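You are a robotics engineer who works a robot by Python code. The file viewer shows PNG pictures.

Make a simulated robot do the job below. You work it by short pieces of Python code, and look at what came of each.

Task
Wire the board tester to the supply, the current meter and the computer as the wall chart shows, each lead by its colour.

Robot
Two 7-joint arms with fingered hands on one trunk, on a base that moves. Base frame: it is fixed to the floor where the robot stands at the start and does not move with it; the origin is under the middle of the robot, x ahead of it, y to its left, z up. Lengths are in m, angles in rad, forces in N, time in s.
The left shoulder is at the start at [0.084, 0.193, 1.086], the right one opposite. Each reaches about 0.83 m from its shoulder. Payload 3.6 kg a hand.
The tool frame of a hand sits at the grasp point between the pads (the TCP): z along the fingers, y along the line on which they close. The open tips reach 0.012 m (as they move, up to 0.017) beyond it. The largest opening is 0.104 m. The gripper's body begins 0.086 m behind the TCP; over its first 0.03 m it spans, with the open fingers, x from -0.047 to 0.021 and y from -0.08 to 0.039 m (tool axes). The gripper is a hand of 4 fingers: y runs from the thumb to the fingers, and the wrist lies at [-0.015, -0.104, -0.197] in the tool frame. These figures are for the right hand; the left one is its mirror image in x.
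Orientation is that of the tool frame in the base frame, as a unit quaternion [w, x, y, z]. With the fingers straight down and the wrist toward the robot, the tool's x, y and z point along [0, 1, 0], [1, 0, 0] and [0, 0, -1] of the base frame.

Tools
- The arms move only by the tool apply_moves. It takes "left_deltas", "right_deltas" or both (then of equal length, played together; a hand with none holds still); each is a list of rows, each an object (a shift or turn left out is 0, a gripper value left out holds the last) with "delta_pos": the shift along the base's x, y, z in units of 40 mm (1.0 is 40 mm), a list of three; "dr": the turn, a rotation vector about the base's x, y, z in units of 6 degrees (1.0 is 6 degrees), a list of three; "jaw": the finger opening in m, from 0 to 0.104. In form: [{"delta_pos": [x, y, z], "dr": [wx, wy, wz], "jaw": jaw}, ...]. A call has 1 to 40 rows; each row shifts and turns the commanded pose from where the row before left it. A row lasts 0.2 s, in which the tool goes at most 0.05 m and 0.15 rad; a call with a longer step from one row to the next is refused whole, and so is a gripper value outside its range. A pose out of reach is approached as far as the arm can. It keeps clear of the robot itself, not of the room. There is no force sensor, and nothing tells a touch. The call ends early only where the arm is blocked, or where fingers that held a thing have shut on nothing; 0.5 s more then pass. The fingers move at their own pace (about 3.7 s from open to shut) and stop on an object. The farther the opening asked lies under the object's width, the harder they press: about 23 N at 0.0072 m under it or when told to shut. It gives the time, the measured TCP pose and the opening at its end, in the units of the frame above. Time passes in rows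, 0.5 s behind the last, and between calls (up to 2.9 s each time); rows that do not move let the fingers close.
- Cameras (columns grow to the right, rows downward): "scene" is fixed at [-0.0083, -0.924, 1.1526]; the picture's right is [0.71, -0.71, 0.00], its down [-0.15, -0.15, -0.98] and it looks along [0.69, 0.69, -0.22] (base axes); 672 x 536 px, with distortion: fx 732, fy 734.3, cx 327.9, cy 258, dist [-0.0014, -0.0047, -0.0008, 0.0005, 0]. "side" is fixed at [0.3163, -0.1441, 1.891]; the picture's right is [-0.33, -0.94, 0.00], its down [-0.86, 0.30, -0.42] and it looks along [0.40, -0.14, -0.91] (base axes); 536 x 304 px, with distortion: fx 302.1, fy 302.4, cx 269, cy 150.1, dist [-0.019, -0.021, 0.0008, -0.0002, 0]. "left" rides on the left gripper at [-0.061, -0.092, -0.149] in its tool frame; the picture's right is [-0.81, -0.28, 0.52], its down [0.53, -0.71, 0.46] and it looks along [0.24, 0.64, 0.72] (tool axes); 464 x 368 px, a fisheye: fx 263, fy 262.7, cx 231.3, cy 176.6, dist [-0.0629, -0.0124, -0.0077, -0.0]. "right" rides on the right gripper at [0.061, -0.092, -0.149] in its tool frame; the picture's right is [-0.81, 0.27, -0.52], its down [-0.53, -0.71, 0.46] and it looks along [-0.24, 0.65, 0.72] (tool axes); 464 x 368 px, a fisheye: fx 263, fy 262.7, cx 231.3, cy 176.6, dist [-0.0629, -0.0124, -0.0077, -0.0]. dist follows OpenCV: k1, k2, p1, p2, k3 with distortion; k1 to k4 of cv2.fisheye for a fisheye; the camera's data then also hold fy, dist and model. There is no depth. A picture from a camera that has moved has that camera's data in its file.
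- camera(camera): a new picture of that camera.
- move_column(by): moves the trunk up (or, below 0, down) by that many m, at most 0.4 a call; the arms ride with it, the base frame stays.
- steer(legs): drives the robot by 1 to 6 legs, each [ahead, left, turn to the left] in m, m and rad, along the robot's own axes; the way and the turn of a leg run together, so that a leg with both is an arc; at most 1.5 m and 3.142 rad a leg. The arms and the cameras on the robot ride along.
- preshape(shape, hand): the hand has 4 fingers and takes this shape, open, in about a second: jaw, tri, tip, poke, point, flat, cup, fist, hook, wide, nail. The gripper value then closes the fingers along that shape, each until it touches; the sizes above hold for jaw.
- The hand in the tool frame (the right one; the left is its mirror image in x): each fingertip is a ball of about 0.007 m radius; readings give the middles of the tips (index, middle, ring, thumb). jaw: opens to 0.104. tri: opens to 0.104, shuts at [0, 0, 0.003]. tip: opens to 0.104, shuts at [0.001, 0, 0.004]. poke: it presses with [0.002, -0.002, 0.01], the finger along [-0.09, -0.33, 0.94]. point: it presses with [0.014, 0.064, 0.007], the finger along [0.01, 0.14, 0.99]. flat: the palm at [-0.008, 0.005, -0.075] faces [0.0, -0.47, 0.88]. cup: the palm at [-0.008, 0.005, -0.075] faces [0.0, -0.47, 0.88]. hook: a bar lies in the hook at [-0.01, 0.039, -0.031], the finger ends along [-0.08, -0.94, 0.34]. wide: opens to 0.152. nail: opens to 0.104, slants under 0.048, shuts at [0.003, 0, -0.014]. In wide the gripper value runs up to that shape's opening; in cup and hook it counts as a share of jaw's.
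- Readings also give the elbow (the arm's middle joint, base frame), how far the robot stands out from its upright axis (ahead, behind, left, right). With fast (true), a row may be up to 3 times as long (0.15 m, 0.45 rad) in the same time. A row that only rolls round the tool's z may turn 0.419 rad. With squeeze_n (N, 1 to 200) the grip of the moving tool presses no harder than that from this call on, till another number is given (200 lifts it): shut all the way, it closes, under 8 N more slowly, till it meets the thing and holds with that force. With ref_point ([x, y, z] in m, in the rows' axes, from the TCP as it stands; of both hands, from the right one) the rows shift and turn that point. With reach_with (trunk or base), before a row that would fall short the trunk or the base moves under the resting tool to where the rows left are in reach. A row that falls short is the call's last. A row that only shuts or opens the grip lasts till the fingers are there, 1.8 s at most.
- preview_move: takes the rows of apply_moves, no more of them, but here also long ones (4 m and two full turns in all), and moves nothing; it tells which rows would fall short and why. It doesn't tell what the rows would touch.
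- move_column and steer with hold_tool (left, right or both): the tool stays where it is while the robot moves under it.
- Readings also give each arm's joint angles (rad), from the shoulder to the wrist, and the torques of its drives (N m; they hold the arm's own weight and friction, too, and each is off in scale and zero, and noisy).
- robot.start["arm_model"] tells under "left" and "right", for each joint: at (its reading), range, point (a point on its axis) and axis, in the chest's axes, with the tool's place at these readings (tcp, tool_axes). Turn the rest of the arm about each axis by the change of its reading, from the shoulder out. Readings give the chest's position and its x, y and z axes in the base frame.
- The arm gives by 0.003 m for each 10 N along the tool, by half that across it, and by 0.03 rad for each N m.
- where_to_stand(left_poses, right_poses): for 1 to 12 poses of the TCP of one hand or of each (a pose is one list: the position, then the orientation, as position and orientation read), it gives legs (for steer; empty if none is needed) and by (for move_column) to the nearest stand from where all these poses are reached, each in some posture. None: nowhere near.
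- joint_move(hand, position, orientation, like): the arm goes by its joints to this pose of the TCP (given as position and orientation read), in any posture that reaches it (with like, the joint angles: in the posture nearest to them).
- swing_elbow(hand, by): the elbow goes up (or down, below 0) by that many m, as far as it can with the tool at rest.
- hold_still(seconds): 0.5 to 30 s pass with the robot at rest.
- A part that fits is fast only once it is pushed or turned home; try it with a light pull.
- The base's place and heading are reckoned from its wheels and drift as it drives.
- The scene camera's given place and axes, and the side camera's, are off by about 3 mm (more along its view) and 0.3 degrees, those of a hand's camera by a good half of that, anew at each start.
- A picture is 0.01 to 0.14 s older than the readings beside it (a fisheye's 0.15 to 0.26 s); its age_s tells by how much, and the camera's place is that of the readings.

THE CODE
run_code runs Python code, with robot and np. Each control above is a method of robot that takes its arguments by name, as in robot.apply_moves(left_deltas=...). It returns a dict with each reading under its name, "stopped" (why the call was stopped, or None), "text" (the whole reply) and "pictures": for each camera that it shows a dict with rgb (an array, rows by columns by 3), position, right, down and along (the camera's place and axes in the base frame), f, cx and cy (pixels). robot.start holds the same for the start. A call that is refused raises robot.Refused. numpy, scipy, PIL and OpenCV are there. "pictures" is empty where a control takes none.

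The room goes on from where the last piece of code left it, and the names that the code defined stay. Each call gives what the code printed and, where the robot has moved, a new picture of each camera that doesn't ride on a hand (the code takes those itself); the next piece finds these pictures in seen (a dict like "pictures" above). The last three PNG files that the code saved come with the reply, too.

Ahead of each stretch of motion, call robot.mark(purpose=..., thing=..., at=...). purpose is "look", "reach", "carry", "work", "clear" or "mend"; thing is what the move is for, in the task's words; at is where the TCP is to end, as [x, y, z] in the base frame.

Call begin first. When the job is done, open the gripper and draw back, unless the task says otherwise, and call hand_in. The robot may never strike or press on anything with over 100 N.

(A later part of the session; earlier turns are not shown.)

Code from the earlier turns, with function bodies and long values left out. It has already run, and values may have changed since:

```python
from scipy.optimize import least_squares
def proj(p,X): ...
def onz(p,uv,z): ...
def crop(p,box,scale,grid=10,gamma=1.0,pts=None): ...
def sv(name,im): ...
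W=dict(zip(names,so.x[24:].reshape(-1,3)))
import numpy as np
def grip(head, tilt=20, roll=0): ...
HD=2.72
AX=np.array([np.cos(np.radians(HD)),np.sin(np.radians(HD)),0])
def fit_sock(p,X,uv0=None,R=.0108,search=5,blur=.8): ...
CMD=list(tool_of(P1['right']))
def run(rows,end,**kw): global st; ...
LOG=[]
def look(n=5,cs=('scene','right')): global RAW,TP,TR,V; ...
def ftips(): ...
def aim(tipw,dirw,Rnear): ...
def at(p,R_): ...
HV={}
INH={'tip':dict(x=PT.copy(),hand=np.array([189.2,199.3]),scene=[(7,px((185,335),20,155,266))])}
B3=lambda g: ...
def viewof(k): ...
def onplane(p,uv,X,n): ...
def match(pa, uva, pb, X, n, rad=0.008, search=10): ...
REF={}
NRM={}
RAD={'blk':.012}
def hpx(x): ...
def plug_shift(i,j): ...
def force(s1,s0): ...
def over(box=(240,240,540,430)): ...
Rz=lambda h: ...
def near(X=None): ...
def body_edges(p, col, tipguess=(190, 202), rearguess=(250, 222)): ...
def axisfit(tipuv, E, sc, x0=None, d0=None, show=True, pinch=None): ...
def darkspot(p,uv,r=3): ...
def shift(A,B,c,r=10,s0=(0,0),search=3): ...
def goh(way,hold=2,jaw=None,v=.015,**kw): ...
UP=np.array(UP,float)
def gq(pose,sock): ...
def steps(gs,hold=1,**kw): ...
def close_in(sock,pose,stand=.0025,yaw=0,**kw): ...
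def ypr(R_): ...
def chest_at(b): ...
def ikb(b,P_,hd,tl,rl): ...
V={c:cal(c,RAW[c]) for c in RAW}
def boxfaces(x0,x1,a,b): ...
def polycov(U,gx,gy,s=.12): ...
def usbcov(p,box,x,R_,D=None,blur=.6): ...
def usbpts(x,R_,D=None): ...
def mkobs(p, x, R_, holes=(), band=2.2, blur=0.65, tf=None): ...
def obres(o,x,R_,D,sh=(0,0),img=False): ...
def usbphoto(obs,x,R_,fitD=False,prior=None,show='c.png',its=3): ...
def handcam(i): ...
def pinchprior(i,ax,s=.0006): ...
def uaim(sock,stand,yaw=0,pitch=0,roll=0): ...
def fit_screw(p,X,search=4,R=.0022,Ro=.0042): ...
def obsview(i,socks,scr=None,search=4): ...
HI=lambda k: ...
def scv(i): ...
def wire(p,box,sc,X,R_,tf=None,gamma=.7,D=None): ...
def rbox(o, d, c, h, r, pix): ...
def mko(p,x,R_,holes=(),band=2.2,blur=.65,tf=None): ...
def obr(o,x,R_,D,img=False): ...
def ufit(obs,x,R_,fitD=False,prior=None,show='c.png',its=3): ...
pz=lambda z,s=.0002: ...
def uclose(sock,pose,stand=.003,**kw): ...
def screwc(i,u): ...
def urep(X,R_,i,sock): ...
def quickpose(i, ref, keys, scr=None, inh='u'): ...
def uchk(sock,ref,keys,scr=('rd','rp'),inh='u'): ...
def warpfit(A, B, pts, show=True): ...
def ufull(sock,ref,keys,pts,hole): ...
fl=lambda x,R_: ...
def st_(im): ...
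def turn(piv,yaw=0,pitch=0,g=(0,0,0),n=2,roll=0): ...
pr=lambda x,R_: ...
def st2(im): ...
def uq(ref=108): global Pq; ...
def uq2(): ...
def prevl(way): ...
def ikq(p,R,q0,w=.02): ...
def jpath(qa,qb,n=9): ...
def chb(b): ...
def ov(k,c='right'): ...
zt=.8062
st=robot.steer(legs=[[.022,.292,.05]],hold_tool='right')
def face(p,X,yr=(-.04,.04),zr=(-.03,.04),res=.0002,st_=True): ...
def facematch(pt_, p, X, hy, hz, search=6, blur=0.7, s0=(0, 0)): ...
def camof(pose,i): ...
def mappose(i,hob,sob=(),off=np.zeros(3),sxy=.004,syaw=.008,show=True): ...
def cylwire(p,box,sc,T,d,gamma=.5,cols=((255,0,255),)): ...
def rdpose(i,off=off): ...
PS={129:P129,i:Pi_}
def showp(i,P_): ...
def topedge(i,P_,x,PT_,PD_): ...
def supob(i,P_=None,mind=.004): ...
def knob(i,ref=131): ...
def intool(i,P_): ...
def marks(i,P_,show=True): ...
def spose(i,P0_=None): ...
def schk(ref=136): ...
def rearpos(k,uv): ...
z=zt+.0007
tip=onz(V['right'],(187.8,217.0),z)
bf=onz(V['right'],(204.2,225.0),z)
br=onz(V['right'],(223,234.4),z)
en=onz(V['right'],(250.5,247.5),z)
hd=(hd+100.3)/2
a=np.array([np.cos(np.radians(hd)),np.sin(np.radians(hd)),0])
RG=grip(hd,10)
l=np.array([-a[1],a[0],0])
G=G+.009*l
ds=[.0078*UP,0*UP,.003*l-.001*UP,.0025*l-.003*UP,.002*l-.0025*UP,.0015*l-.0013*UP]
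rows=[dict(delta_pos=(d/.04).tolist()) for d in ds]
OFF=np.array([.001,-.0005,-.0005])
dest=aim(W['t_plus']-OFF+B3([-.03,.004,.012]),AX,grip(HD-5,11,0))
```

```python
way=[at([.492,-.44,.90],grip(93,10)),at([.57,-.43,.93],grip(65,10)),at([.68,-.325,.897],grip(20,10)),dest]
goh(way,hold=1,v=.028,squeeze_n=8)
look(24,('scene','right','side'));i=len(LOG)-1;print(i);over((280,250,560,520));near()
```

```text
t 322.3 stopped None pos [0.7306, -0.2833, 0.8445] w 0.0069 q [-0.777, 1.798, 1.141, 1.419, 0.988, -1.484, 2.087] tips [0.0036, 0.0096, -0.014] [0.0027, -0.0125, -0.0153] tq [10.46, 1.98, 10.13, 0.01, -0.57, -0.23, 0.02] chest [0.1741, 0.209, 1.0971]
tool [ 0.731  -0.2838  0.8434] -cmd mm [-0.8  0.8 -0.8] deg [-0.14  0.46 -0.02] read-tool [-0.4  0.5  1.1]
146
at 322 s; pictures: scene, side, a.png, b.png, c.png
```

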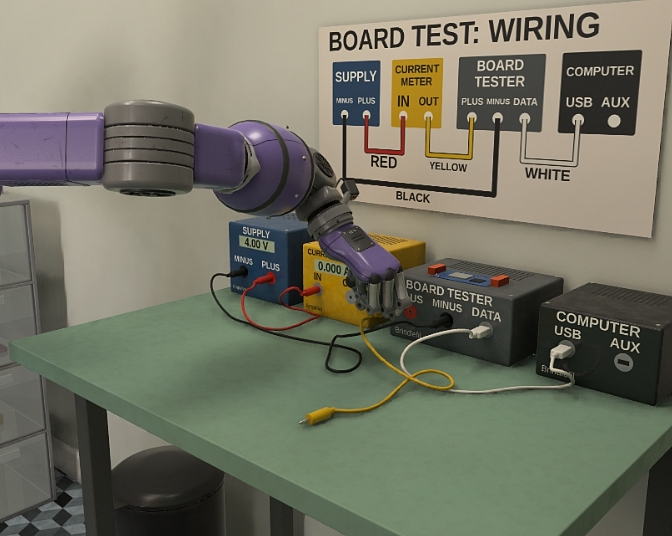

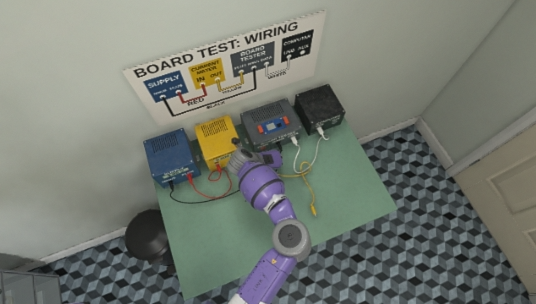

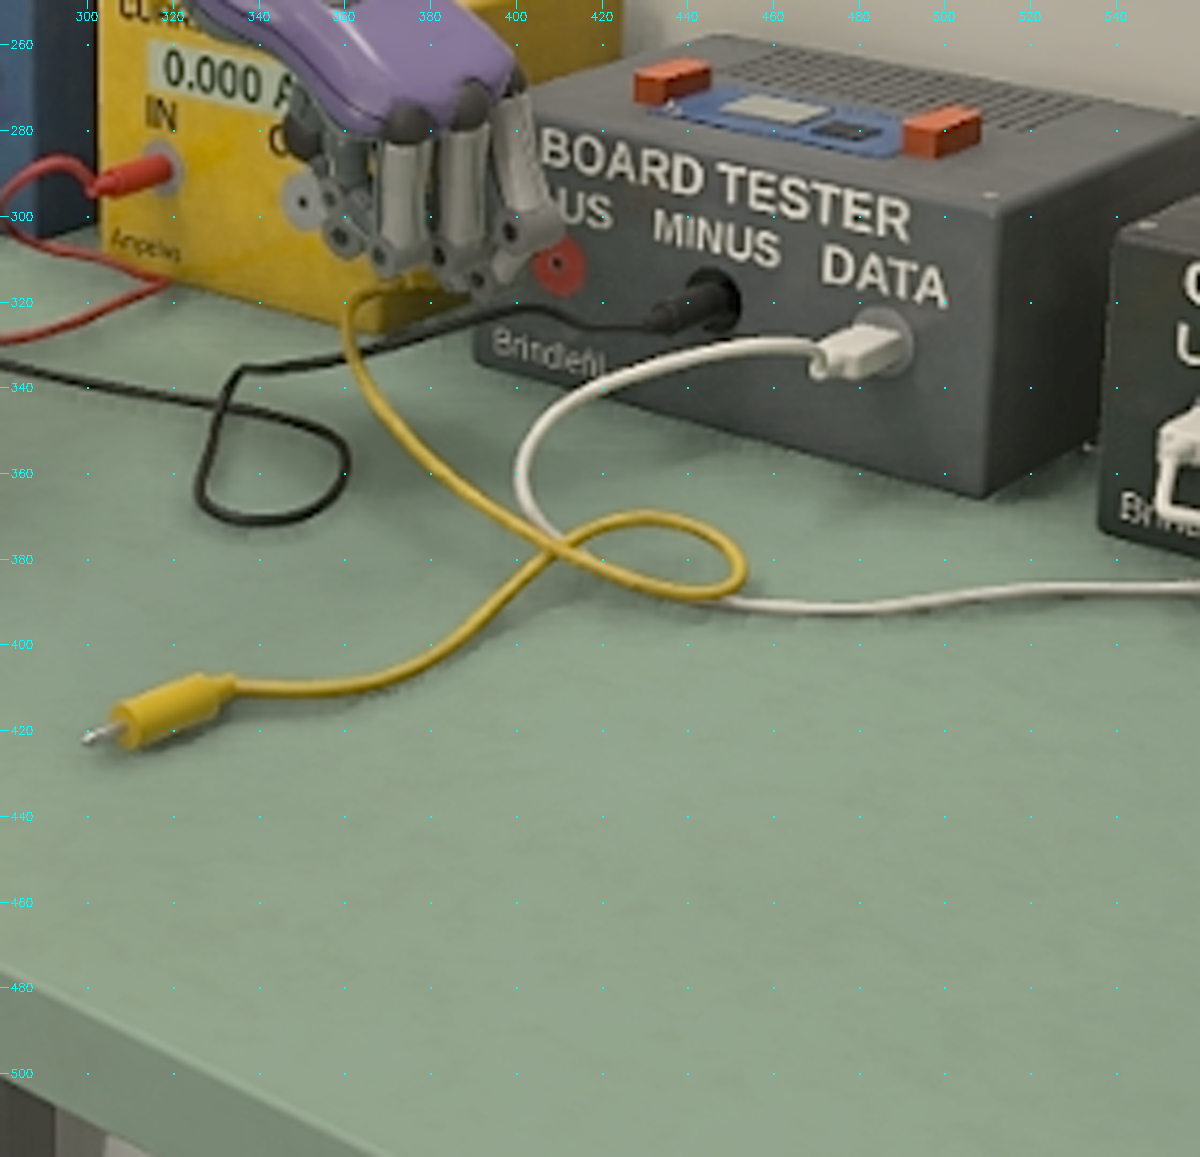

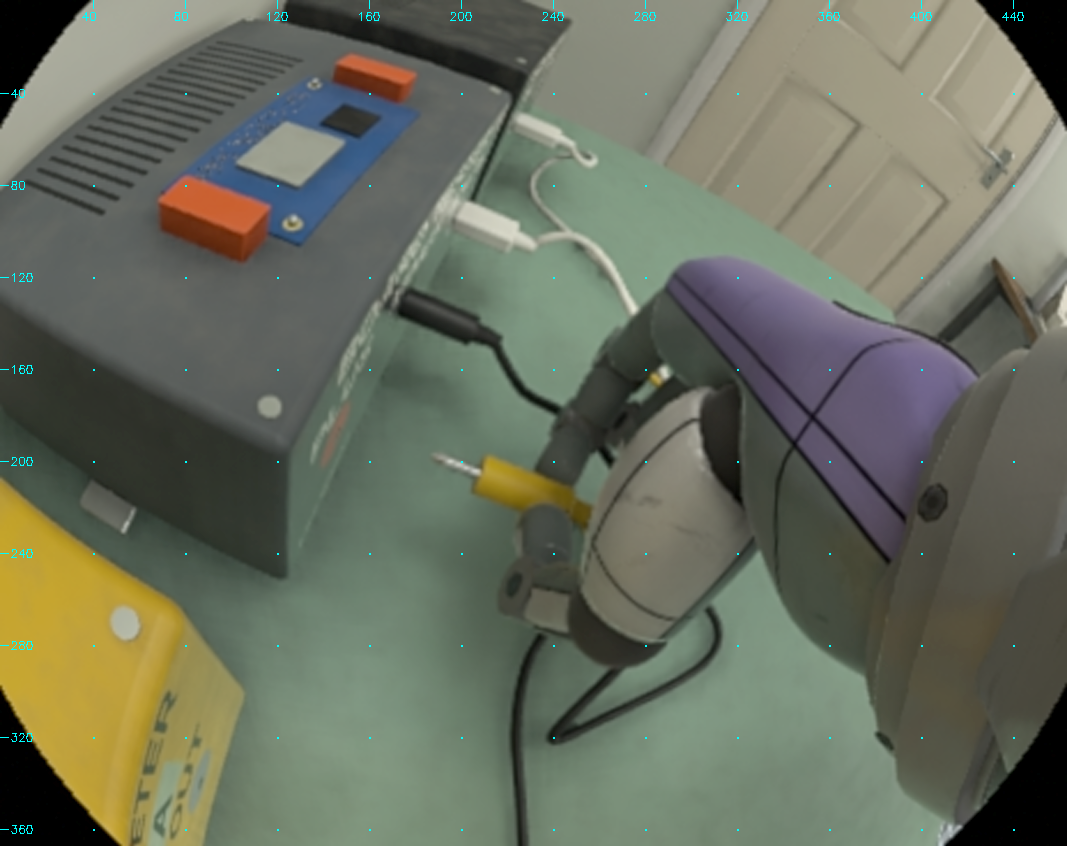

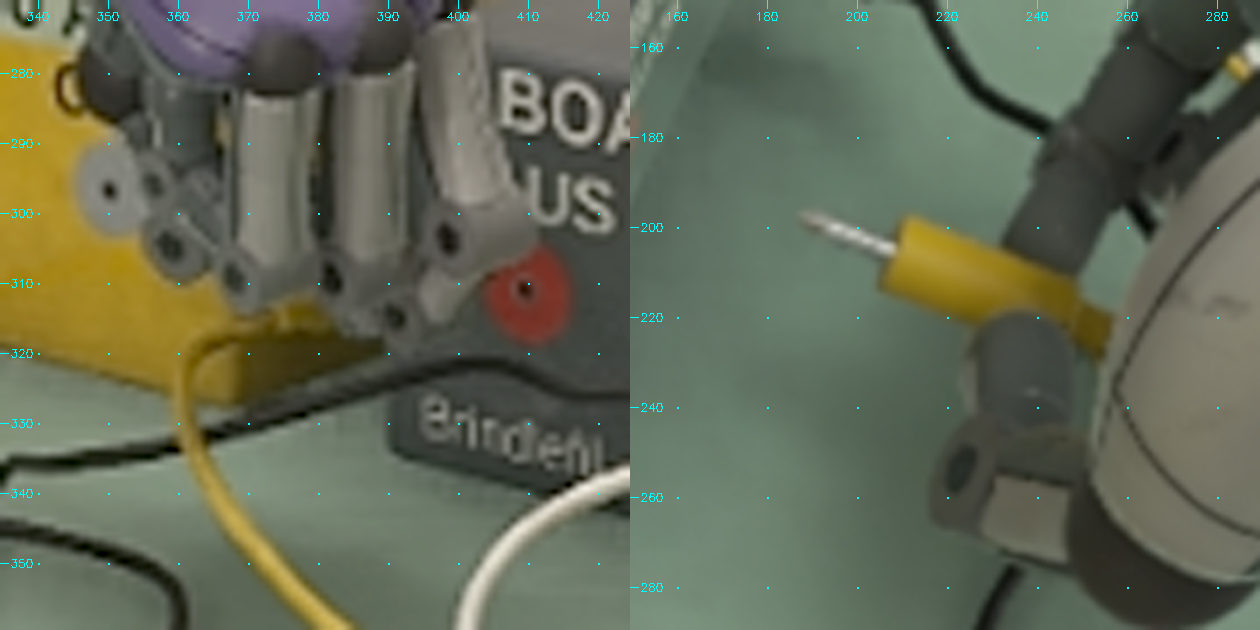

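```python
def tob(i,P_,socks,screws,keys=(),ref=None,search=6):
    p=camof(P_,i);hob=[];log=[]
    for k in socks:
        if (W[k]-p['position'])@AX>.012:
            u,e=fit_sock(p,W[k],search=search);log.append((k,np.round(u-proj(p,W[k]),1).tolist(),round(e,2)))
            if e<.3: hob.append((W[k],u,.25))
    for k in screws:
        u0=proj(p,W[k])
        if 9<u0[0]<455 and 9<u0[1]<359:
            u,c=fit_screw(p,W[k],search);log.append((k,np.round(u-u0,1).tolist(),round(c,2)))
            if c>.85: hob.append((W[k],u,.35))
    for k in keys:
        u0=proj(p,W[k]);rk=REF[k]
        if 9<u0[0]<455 and 9<u0[1]<359:
            u,c=match(viewof(rk),HV[rk]['ob'][k][0],p,W[k],NRM.get(k,UP),RAD.get(k,.005),search);log.append((k,np.round(u-u0,1).tolist(),round(c,2)))
            if c>.85: hob.append((W[k],u,.35))
    print([(a,b,float(c)) for a,b,c in log]);return hob
P_=rdpose(i,OFF);TK=['ring_l','ring_r','blk','brd_l','brd_r','chip_f','chip_r'];TS=['scr_t_fl','scr_t_fr','scr_m_fr']
PS[i]=mappose(i,tob(i,P_,['t_plus','m_out'],TS,TK),off=OFF);OFF=PS[i][0]-rdpose(i,0)[0];print(OFF)
ci=camof(PS[i],i);E=body_edges(ci,'yellow',(187.5,198),(253,223));tipuv=np.array([187.2,197.9])
PT,PD=axisfit(tipuv,E,[]);gq(PS[i],'t_plus')
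for k in('pipA','urd','urp','pip','dip'): u=proj(scv(i),PS[i][0]+PS[i][1]@INH[k]['x']);print(k,u,darkspot(scv(i),u)-u)
def showp(i,P_,sock):
    T=P_[0]+P_[1]@PT;u=np.round(proj(scv(i),T)).astype(int)
    sv('a.png',np.vstack([cylwire(scv(i),(u[0]-44,u[1]-10,u[0]+12,u[1]+18),20,T,P_[1]@PD),crop(scv(i),(u[0]-44,u[1]-10,u[0]+12,u[1]+18),20,5,.5)]))
    sv('b.png',cylwire(camof(P_,i),(160,180,264,236),12,T,P_[1]@PD))
showp(i,PS[i],'t_plus')
```

```text
[('t_plus', [-1.9, 2.3], 0.21), ('m_out', [-3.3, -0.0], 0.13), ('scr_t_fl', [-3.3, 1.8], 0.94), ('scr_t_fr', [-0.1, 2.3], 0.91), ('scr_m_fr', [-5.3, 0.8], 0.94), ('ring_l', [-1.8, 1.9], 0.9), ('ring_r', [-0.5, 1.9], 0.77), ('blk', [-0.8, 2.0], 0.97), ('brd_l', [-2.1, 2.3], 0.93), ('brd_r', [-0.3, 1.8], 0.98), ('chip_f', [-1.6, 2.2], 0.98), ('chip_r', [-0.8, 2.2], 0.95)]
146 d [-0.6 -2.3  1.  -2.5 -3.8 12.3] sd [0.12 0.15 0.23 1.64 2.14 0.97] res [ 0.3 -1.  -0.7  0.8 -0.4  1.1  0.4 -0.9  0.8 -0.5 -0.1  0.7  0.4 -0.1  0.2 -0.1 -0.5  0.5  0.2 -0.3 -0.7 -0.3 -0.2 -0.6  1.1 -0.6 -1.   1.5]
[ 0.0004 -0.0028  0.0005]
PT [38.67 -5.62 -8.72] PD [ 0.979 -0.119  0.166] R 5.53 sd [0.89 3.18 5.05 4.82 8.07 0.12] stick 36.3 res [ 0.1 -0.3] [ 0.   0.1 -0.1  0.1 -0.1]
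socket-tip (ahead,left,up) [ 28.89  -3.21 -15.35] dir deg [2.3 0.5]
pipA [397.5982 303.8825] [ 0.8895 -0.1057]
urd [356.8045 296.8258] [-0.2252 -0.8616]
urp [368.4044 310.2062] [-0.5126 -0.9341]
pip [396.5949 303.7578] [1.8929 0.0191]
dip [389.3857 314.9259] [ 1.6138 -0.0962]
at 322 s; pictures: a.png, b.png
```

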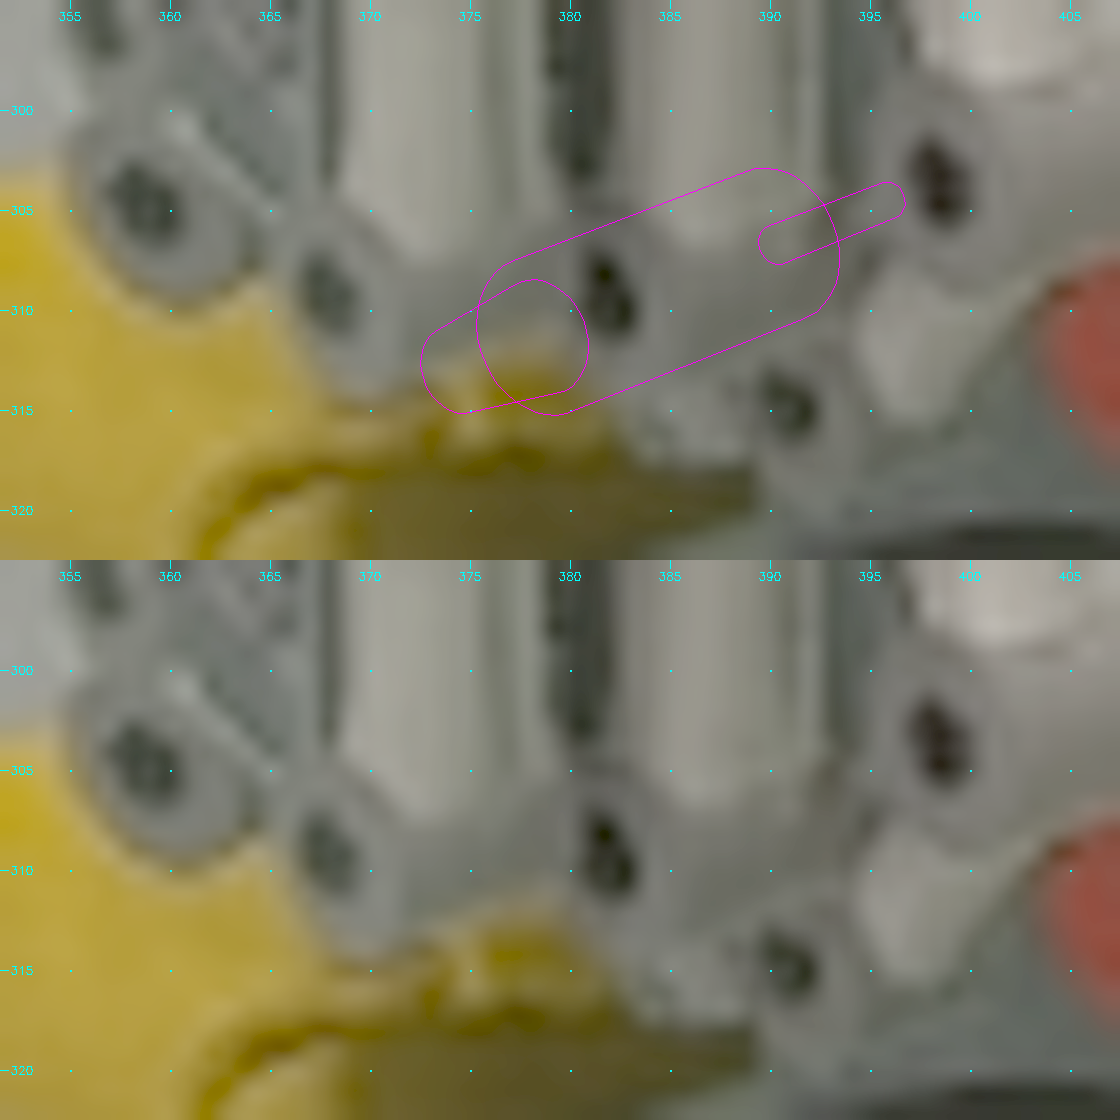

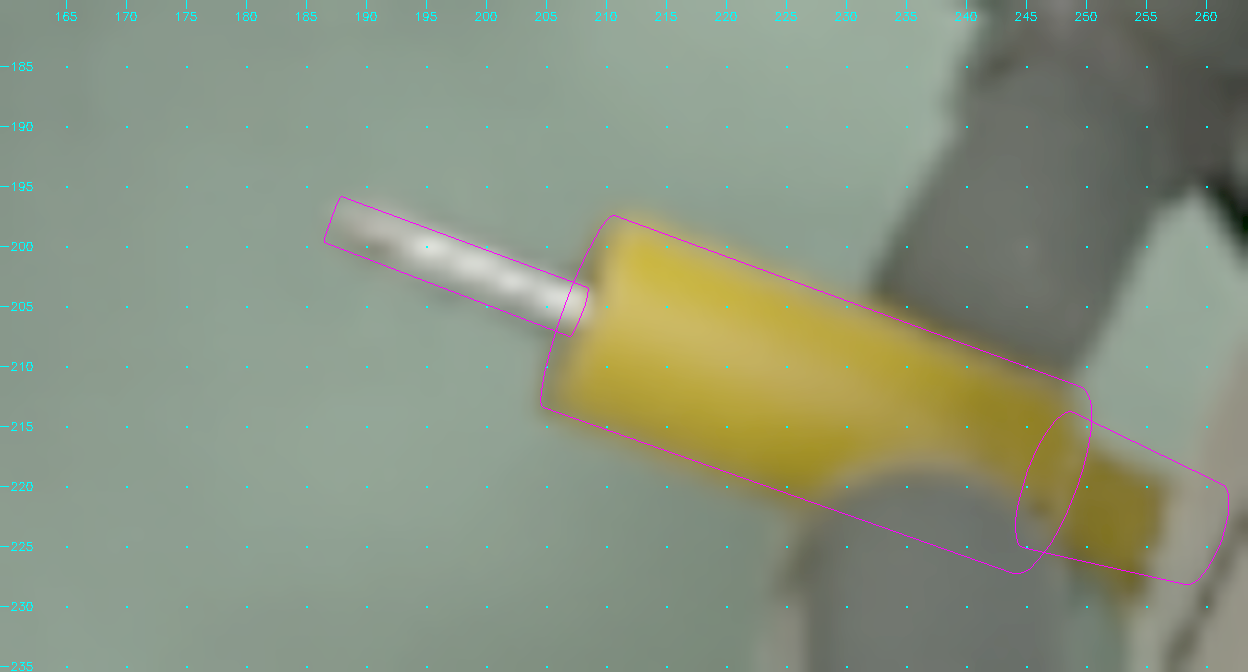

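```python
print(plug_shift(145,146),shift(HI(145),HI(146),(208,205),6),shift(HI(145),HI(146),(251,216),3))
P145=rdpose(145,np.array([.001,-.0002,-.0007]))
def axisfit2(tipuv,axuv,sc,x0=None,d0=None,dz=None,show=True):
    # sc rows: (view,pose,uv,s,up,sigma,free z offset index or None)
    x0=PT if x0 is None else x0;d0=PD if d0 is None else d0
    def un(v): d=d0+[0,v[3],v[4]];return v[:3],d/np.linalg.norm(d)
    def f(v):
        x,d=un(v);a,b=hpx(np.array([x,x-.045*d]));r=[(a-tipuv)/.35]
        for u,s,sg in axuv:
            c,c2=hpx(np.array([x-s*d,x-(s+.001)*d]));t=(c2-c)/np.linalg.norm(c2-c);r.append([(np.array(u)-c)@[-t[1],t[0]]/sg])
        for vw,(tp,tr),uv,s,up,sg,fr in sc: r.append((proj(vw,tp+tr@(x-s*d)-up*np.array(vw['down']))+fr*v[5:7]-uv)/sg)
        r.append(v[5:7]/1.5);r.append([(d[2]-.18)/.06]);return np.concatenate(r)
    r=least_squares(f,np.r_[x0,0,0,0,0],x_scale=[.001]*3+[.03,.03,1,1]);x,d=un(r.x);sd=np.sqrt(np.diag(np.linalg.inv(r.jac.T@r.jac)))
    if show: print('PT',np.round(x*1e3,2),'PD',np.round(d,3),'off',np.round(r.x[5:],2),'sd',np.round(sd[:5]*[1e3,1e3,1e3,57,57],2),'res',np.round(r.fun,1))
    return x,d,r.x[5:]
sv('a.png',np.hstack([crop(scv(145),(286,404,306,420),30,5,.6),crop(scv(145),(320,412,340,428),30,5,.6)]))
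sv('b.png',np.hstack([crop(scv(k),(364,306,388,324),26,5,.7) for k in(141,146)]))
sv('c.png',np.vstack([crop(HI(k),(184,190,264,236),12,5,.6) for k in(145,146)]))
```

```text
plug shift px [ 0.37 -0.18] corr 0.96
[ 0.3735 -0.1829] (array([0.5282, 0.157 ]), np.float64(0.9332553821765835)) (array([-13.9844,  -7.3263]), np.float64(0.8667291785763933))
at 322 s; pictures: a.png, b.png, c.png
```

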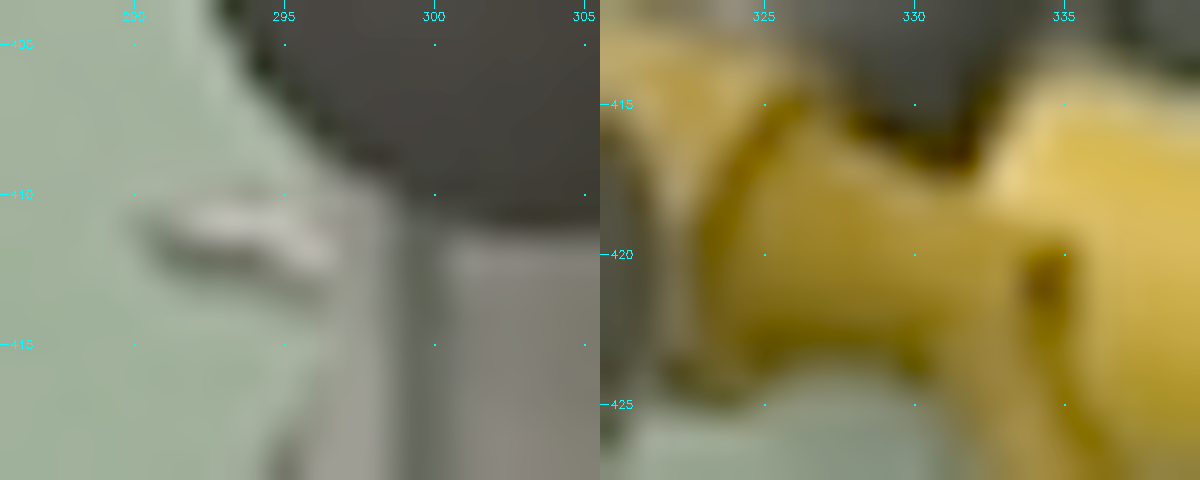

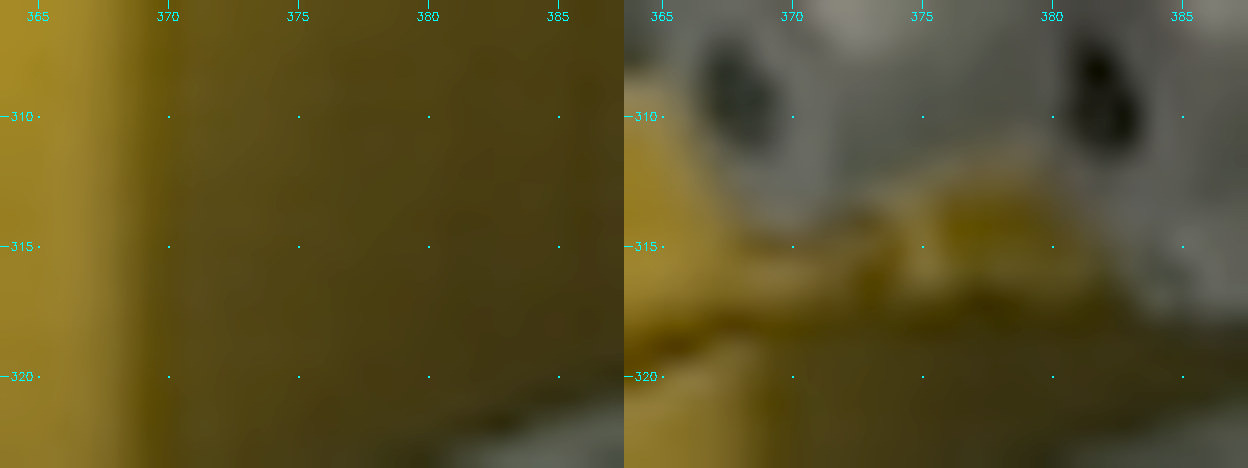

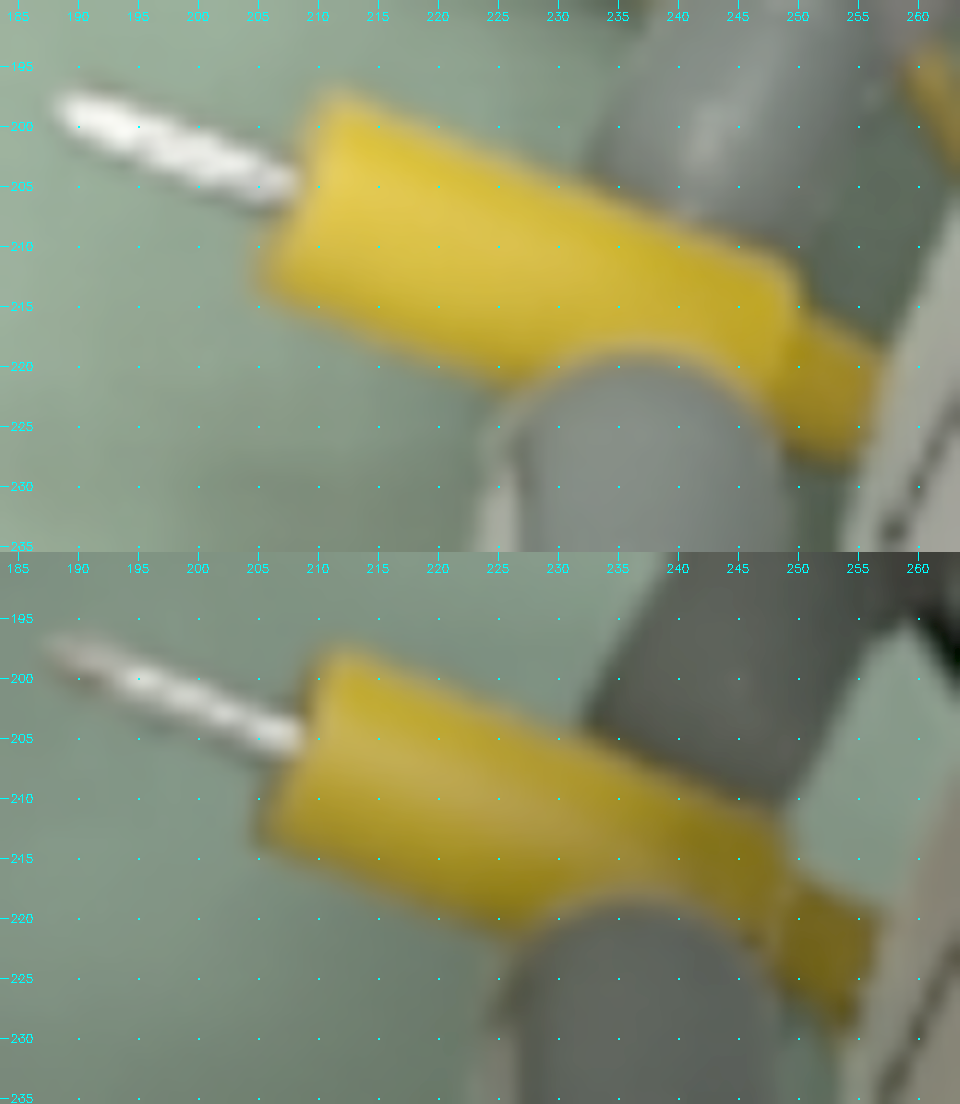

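```python
A_=np.array
s145=[(scv(145),P145,A_([292.5,411.5]),.003,0,A_([.7,.25]),1),(scv(145),P145,A_([327.9,420.35]),.045,0,A_([.9,.3]),1)]
x5,d5,o5=axisfit2(A_([187.7,198.3]),[((208,205.2),.014,.3),((252.5,222.4),.044,.4)],s145)
s146=[(scv(146),PS[146],A_([379.3,317.6]),.0405,-.0056,A_([1.5,.35]),0),(scv(146),PS[146],A_([373.4,315.5]),.051,0,A_([.8,.4]),0)]
x6,d6,o6=axisfit2(A_([187.4,197.9]),[((208.2,205.4),.014,.3),((252.5,223.2),.044,.4)],[(a,b,c+A_([0,-.6 if s<.01 else .15]),s,u,g,f_) for a,b,c,s,u,g,f_ in s145]+s146)
print('axis at pinch',x5-.0355*d5,x6-.0355*d6,A_(st['right_fingertips'])[[0,3]].mean(0))
PT,PD=x6,d6;gq(PS[146],'t_plus');showp(146,PS[146],'t_plus')
print(proj(scv(146),W['t_plus']),darkspot(scv(141),(409.5,311)),fit_sock(scv(141),W['t_plus']),proj(scv(146),W['m_out']),darkspot(scv(141),(350,296.7)),fit_sock(scv(141),W['m_out']))
sv('c.png',cylwire(scv(145),(286,398,346,436),20,P145[0]+P145[1]@x5,P145[1]@d5))
```

```text
PT [38.01 -4.45 -7.15] PD [ 0.981 -0.112  0.157] off [-0.16  0.07] sd [0.39 1.23 1.93 0.77 0.79] res [ 0.4 -1.1 -1.5  0.6 -0.   0.1  0.1 -0.1 -0.1  0.  -0.4]
PT [38.16 -4.02 -6.71] PD [ 0.985 -0.101  0.143] off [-0.15 -0.73] sd [0.24 0.5  0.67 0.73 0.76] res [ 0.7 -1.1 -1.5  0.2  0.1  0.1 -0.1 -0.1  0.1 -0.2  1.7 -0.3 -0.1 -0.5 -0.6]
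axis at pinch [ 0.0032 -0.0005 -0.0127] [ 0.0032 -0.0004 -0.0118] [ 0.0032 -0.0015 -0.0146]
socket-tip (ahead,left,up) [ 29.16  -1.61 -13.29] dir deg [1.3 1.9]
[409.6808 310.9804] [409.4741 310.9129] (array([409.7151, 310.9285]), np.float64(0.03588427917037397)) [350.3843 296.7622] [350.2053 296.8121] (array([350.2568, 296.757 ]), np.float64(0.04930329173793755))
at 322 s; pictures: a.png, b.png, c.png
```

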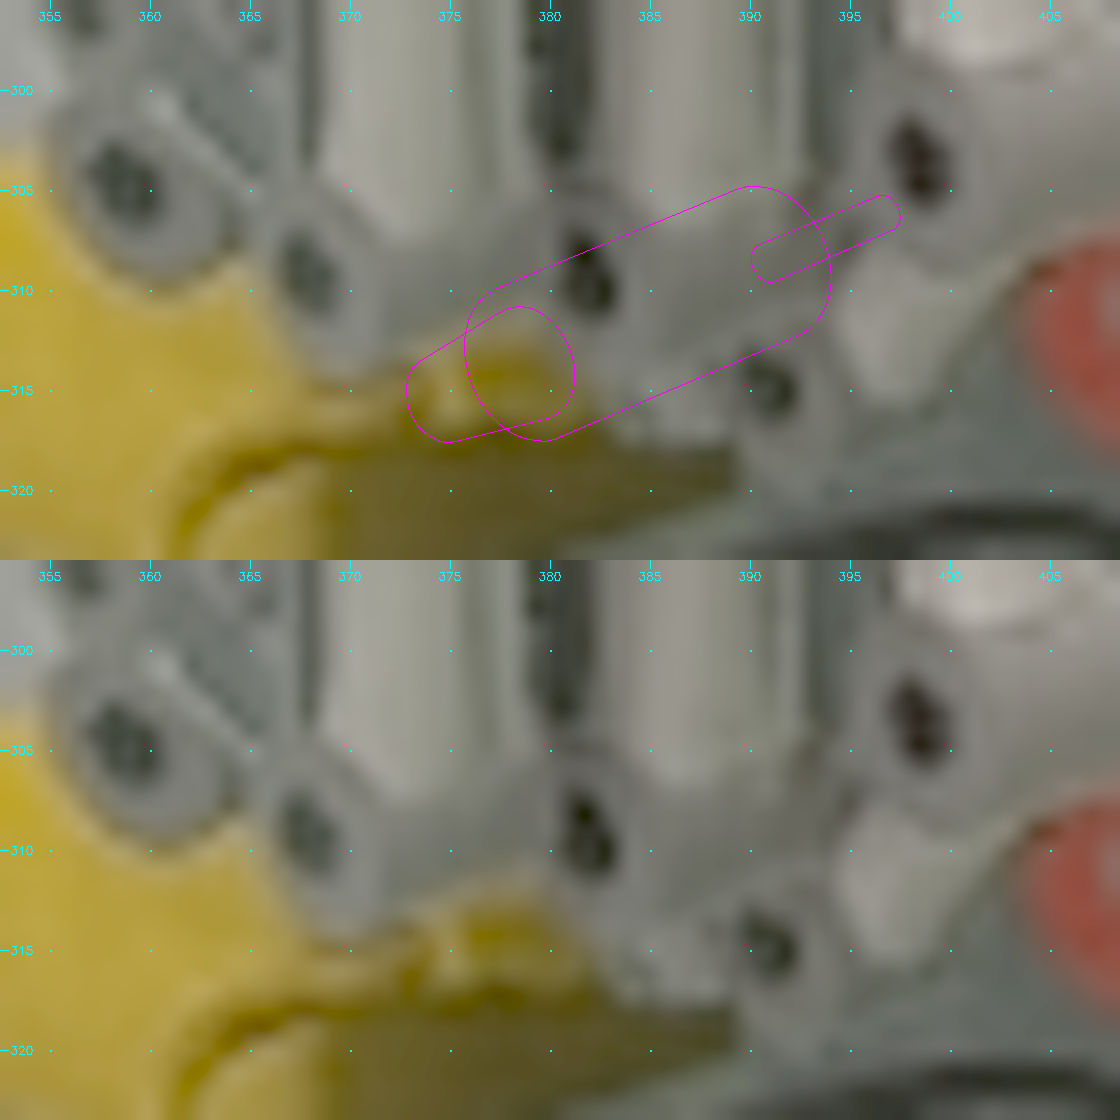

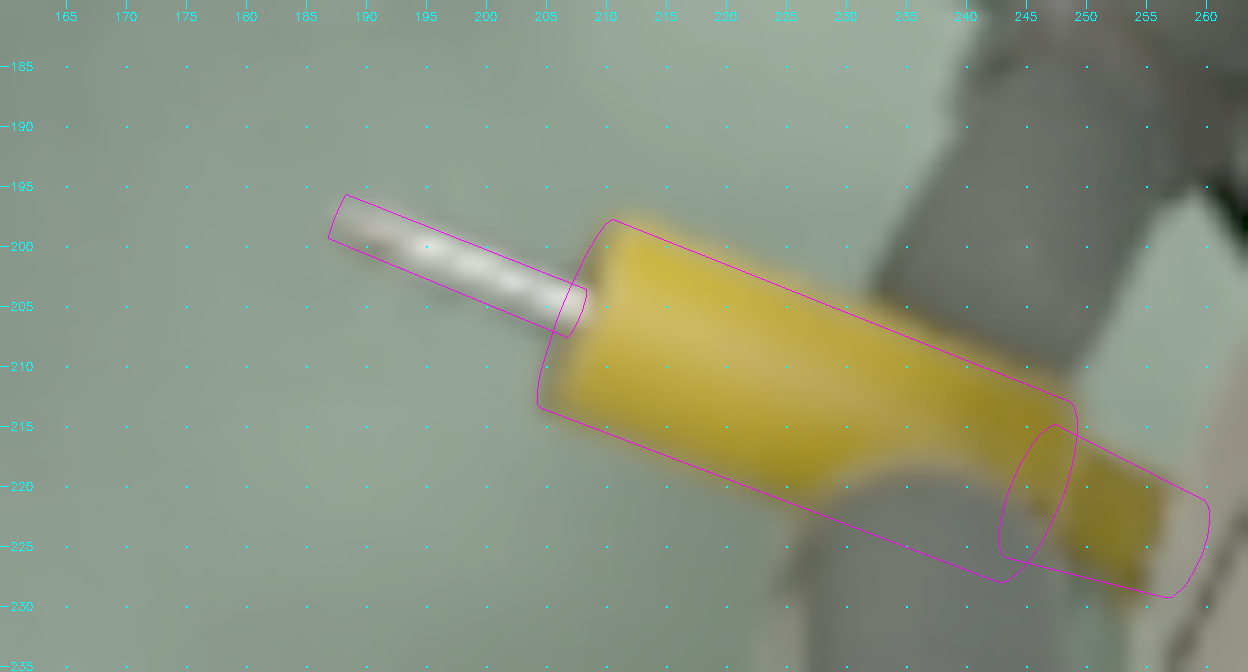

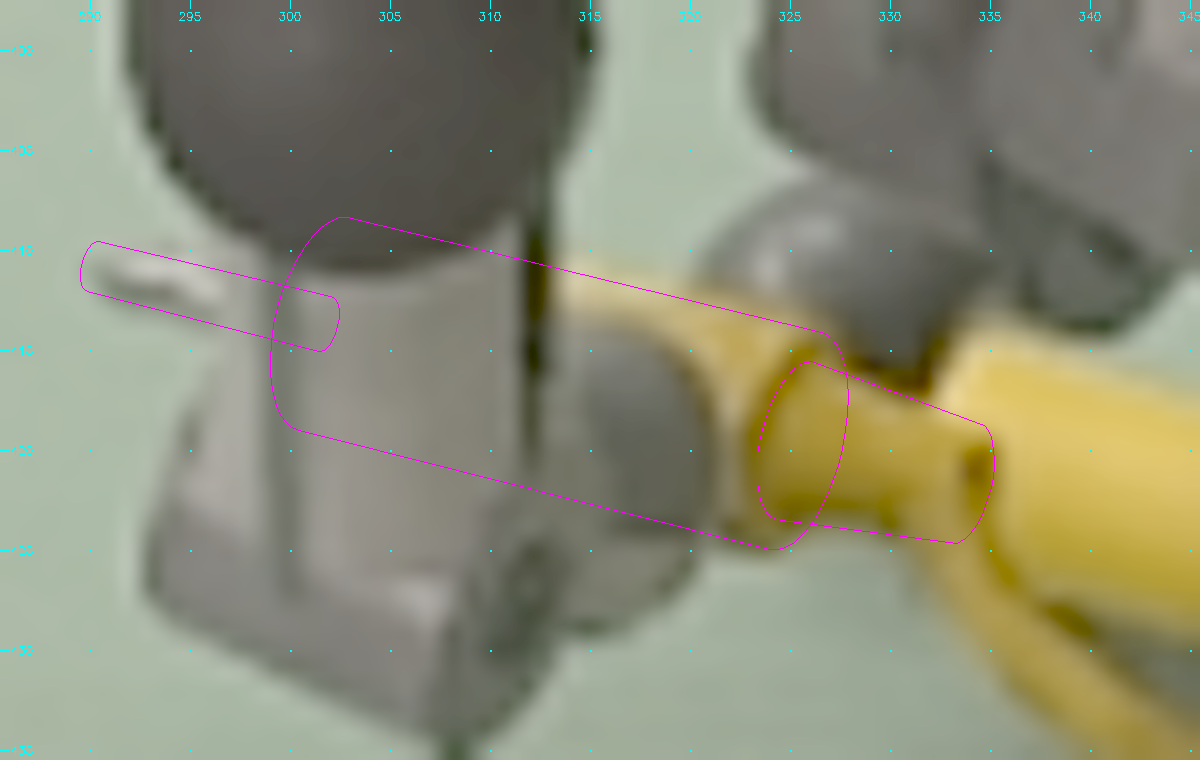

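```python
PT=.65*x6+.35*x5
close_in('t_plus',PS[146],stand=.003,yaw=-2)
def mkmarks(ref,lst):
    pa=intool(ref,PS[ref]);return [(screwc(ref,uv),onplane(pa,screwc(ref,uv),A_(X0),A_([1.,0,0]))) for uv,X0 in lst]
SM=mkmarks(146,[((398.5,303.8),[-.005,0,0]),((382,309),[-.0205,0,0]),((368,309.3),[-.0368,0,0])]);print([np.round(m[1]*1e3,1) for m in SM])
def smarks(i,P_):
    out=[]
    for uv,X in SM:
        u0=proj(scv(i),P_[0]+P_[1]@X);u=screwc(i,u0);print(np.round(u-u0,2),end=' ');out.append((X,u,A_([.5,.25])))
    print();return out
def tchk(sock='t_plus',ref=146,fref=None,n=16):
    global OFF
    look(n);i=len(LOG)-1;print(i);plug_shift(ref,i)
    if fref: force(st,LOG[fref][0])
    P_=rdpose(i,OFF);P_=(P_[0],Rz(.01)@P_[1])
    PS[i]=mappose(i,tob(i,P_,TSK,TS,TK),smarks(i,P_),off=OFF,sxy=.002,syaw=.012);gq(PS[i],sock);showp(i,PS[i],sock);return i
TSK=['t_plus','m_out'];tchk()
```

```text
t 323.6 stopped None pos [0.7587, -0.283, 0.833] w 0.0069 q [-0.834, 1.944, 1.127, 1.203, 1.073, -1.447, 2.068] tips [0.0036, 0.0096, -0.014] [0.0027, -0.0125, -0.0153] tq [12.77, 1.28, 8.87, -0.34, -0.71, -0.12, 0.11] chest [0.1739, 0.2089, 1.0971]
[array([ -5. ,  40.9, -37.1]), array([-20.5,  24.4, -32. ]), array([-36.8,  15.1, -36.2])]
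tool [ 0.7583 -0.2831  0.8335] -cmd mm [ 0.9 -0.1  1.4] deg [-0.05  0.33  0.48] read-tool [ 0.4  0.1 -0.5]
147
plug shift px [-0.22  0.15] corr 0.97
[('scr_t_fl', [4.6, -2.5], 0.93), ('scr_t_fr', [0.1, -1.5], 0.87), ('scr_m_fr', [9.2, -0.4], 0.86), ('ring_l', [2.6, -2.3], 0.85), ('ring_r', [0.0, -1.2], 0.6), ('blk', [1.1, -1.8], 0.96), ('brd_l', [1.9, -2.1], 0.87), ('brd_r', [0.9, -2.2], 0.95), ('chip_f', [2.1, -1.8], 0.97), ('chip_r', [1.7, -1.6], 0.94)]
[-1.11  0.74] [-0.74  1.05] [-4.53  5.41] 
147 d [ 1.3  1.4 -1.8 -1.3 -2.9 -2.4] sd [0.2  0.24 0.2  2.18 2.72 1.  ] res [  1.1   0.4  -0.3  -0.9  -0.8  -0.2  -0.3   0.2  -0.3  -0.    2.6  -0.3  -0.7   1.2  -0.   -0.7  -0.9  -1.    0.9   0.8   0.3  -0.5   7.8 -18.    0.6   0.7  -2.   -0.3  -0.7  -0.2]
socket-tip (ahead,left,up) [-0.15 -0.16  0.28] dir deg [-2.3  0.1]
at 324 s; pictures: scene, side, a.png, b.png
```

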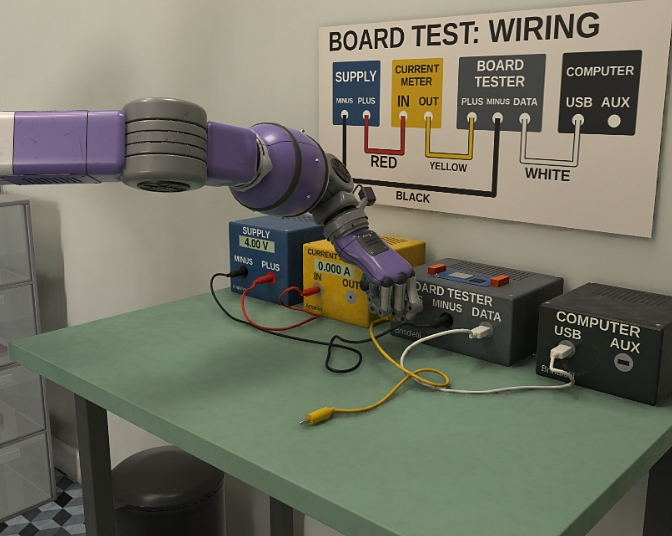

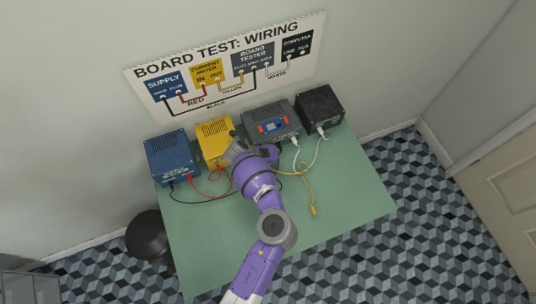

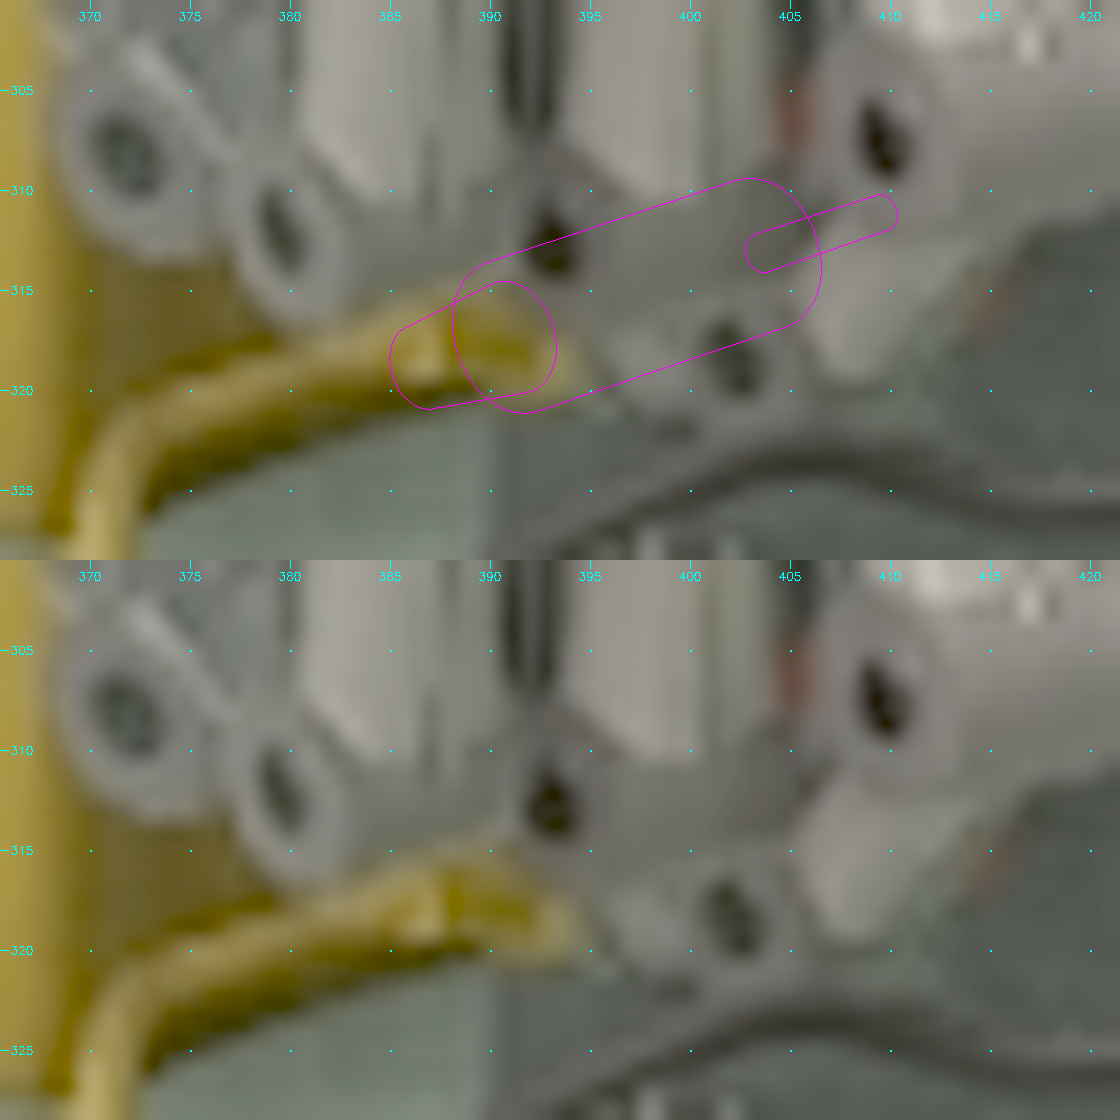

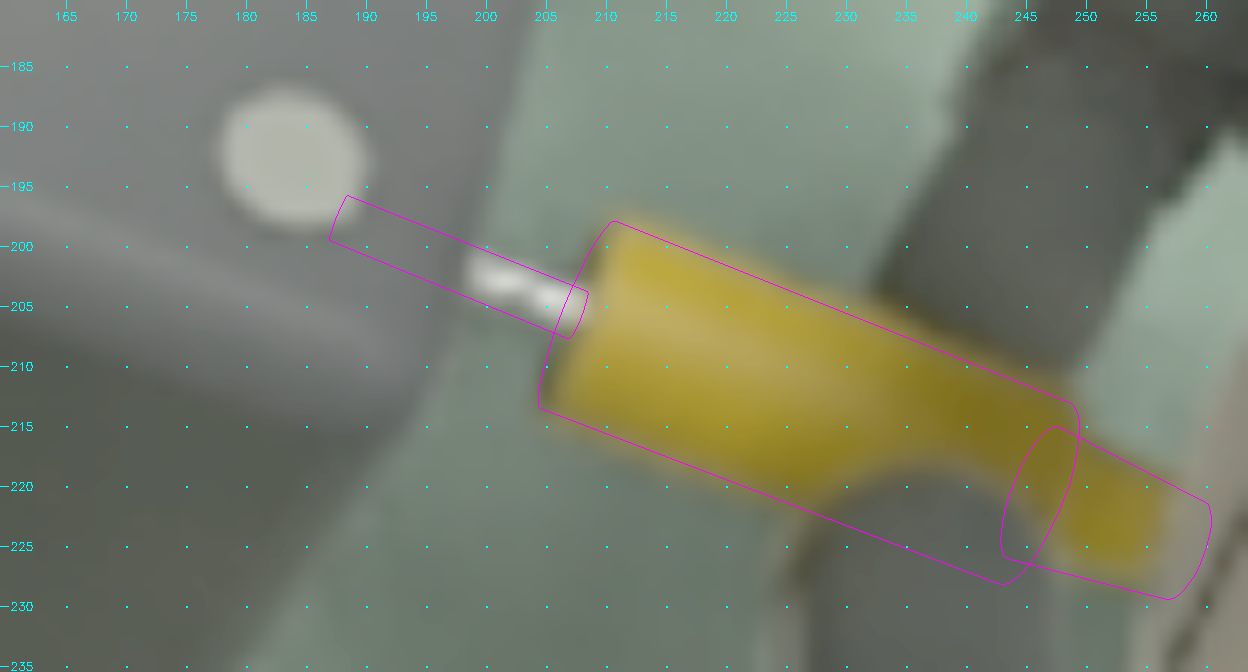

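```python
force(st,LOG[146][0]);SM=SM[:2];OFF=PS[147][0]-rdpose(147,0)[0]
robot.mark(purpose='work',thing='yellow lead into the tester PLUS socket',at=(CMD[0]+.014*AX).tolist())
steps([[.0006,-.0001,.0003],[.0011,0,0],[.0011,0,0],[.0012,0,0]],hold=1)
tchk(ref=147,fref=147)
```

```text
push force est [ 0.6 -0.7  0.9]
t 324.7 stopped None pos [0.7619, -0.283, 0.8323] w 0.0069 q [-0.838, 1.958, 1.127, 1.178, 1.08, -1.44, 2.059] tips [0.0036, 0.0096, -0.014] [0.0027, -0.0125, -0.0153] tq [12.65, 2.19, 9.29, -0.72, -0.71, 0.17, 0.08] chest [0.1738, 0.209, 1.0971]
tool [ 0.7623 -0.2825  0.833 ] -cmd mm [0.8 0.4 0.7] deg [0.11 0.3  0.6 ] read-tool [-0.4 -0.5 -0.7]
148
plug shift px [0.4  0.27] corr 0.87
push force est [ 1.3  0.3 -0.4]
[('scr_t_fl', [-3.5, 2.5], 0.94), ('scr_t_fr', [-3.4, 0.9], 0.87), ('scr_m_fr', [-1.5, 2.9], 0.91), ('ring_l', [-3.8, 2.2], 0.85), ('ring_r', [-4.7, 2.2], 0.59), ('blk', [-4.0, 1.5], 0.93), ('brd_l', [-4.6, 2.4], 0.85), ('brd_r', [-3.4, 0.9], 0.93), ('chip_f', [-4.0, 2.4], 0.96), ('chip_r', [-3.8, 2.0], 0.94)]
[-0.92 -1.06] [-0.17 -1.11] 
148 d [-1.3 -0.7  1.7 -2.7  2.2 -1.8] sd [0.2  0.24 0.19 2.21 2.66 1.03] res [ 0.6  1.1 -0.9 -0.9 -0.8 -0.4  0.1  0.4  0.4  0.   2.3  0.1 -1.2  0.8  0.4 -0.5 -0.4 -0.7  0.9  0.4 -0.6  0.5 -0.6 -0.3  1.8 -0.7  0.6 -0.1]
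socket-tip (ahead,left,up) [-2.55  0.41 -0.82] dir deg [-2.2 -0.2]
at 325 s; pictures: scene, side, a.png, b.png
```

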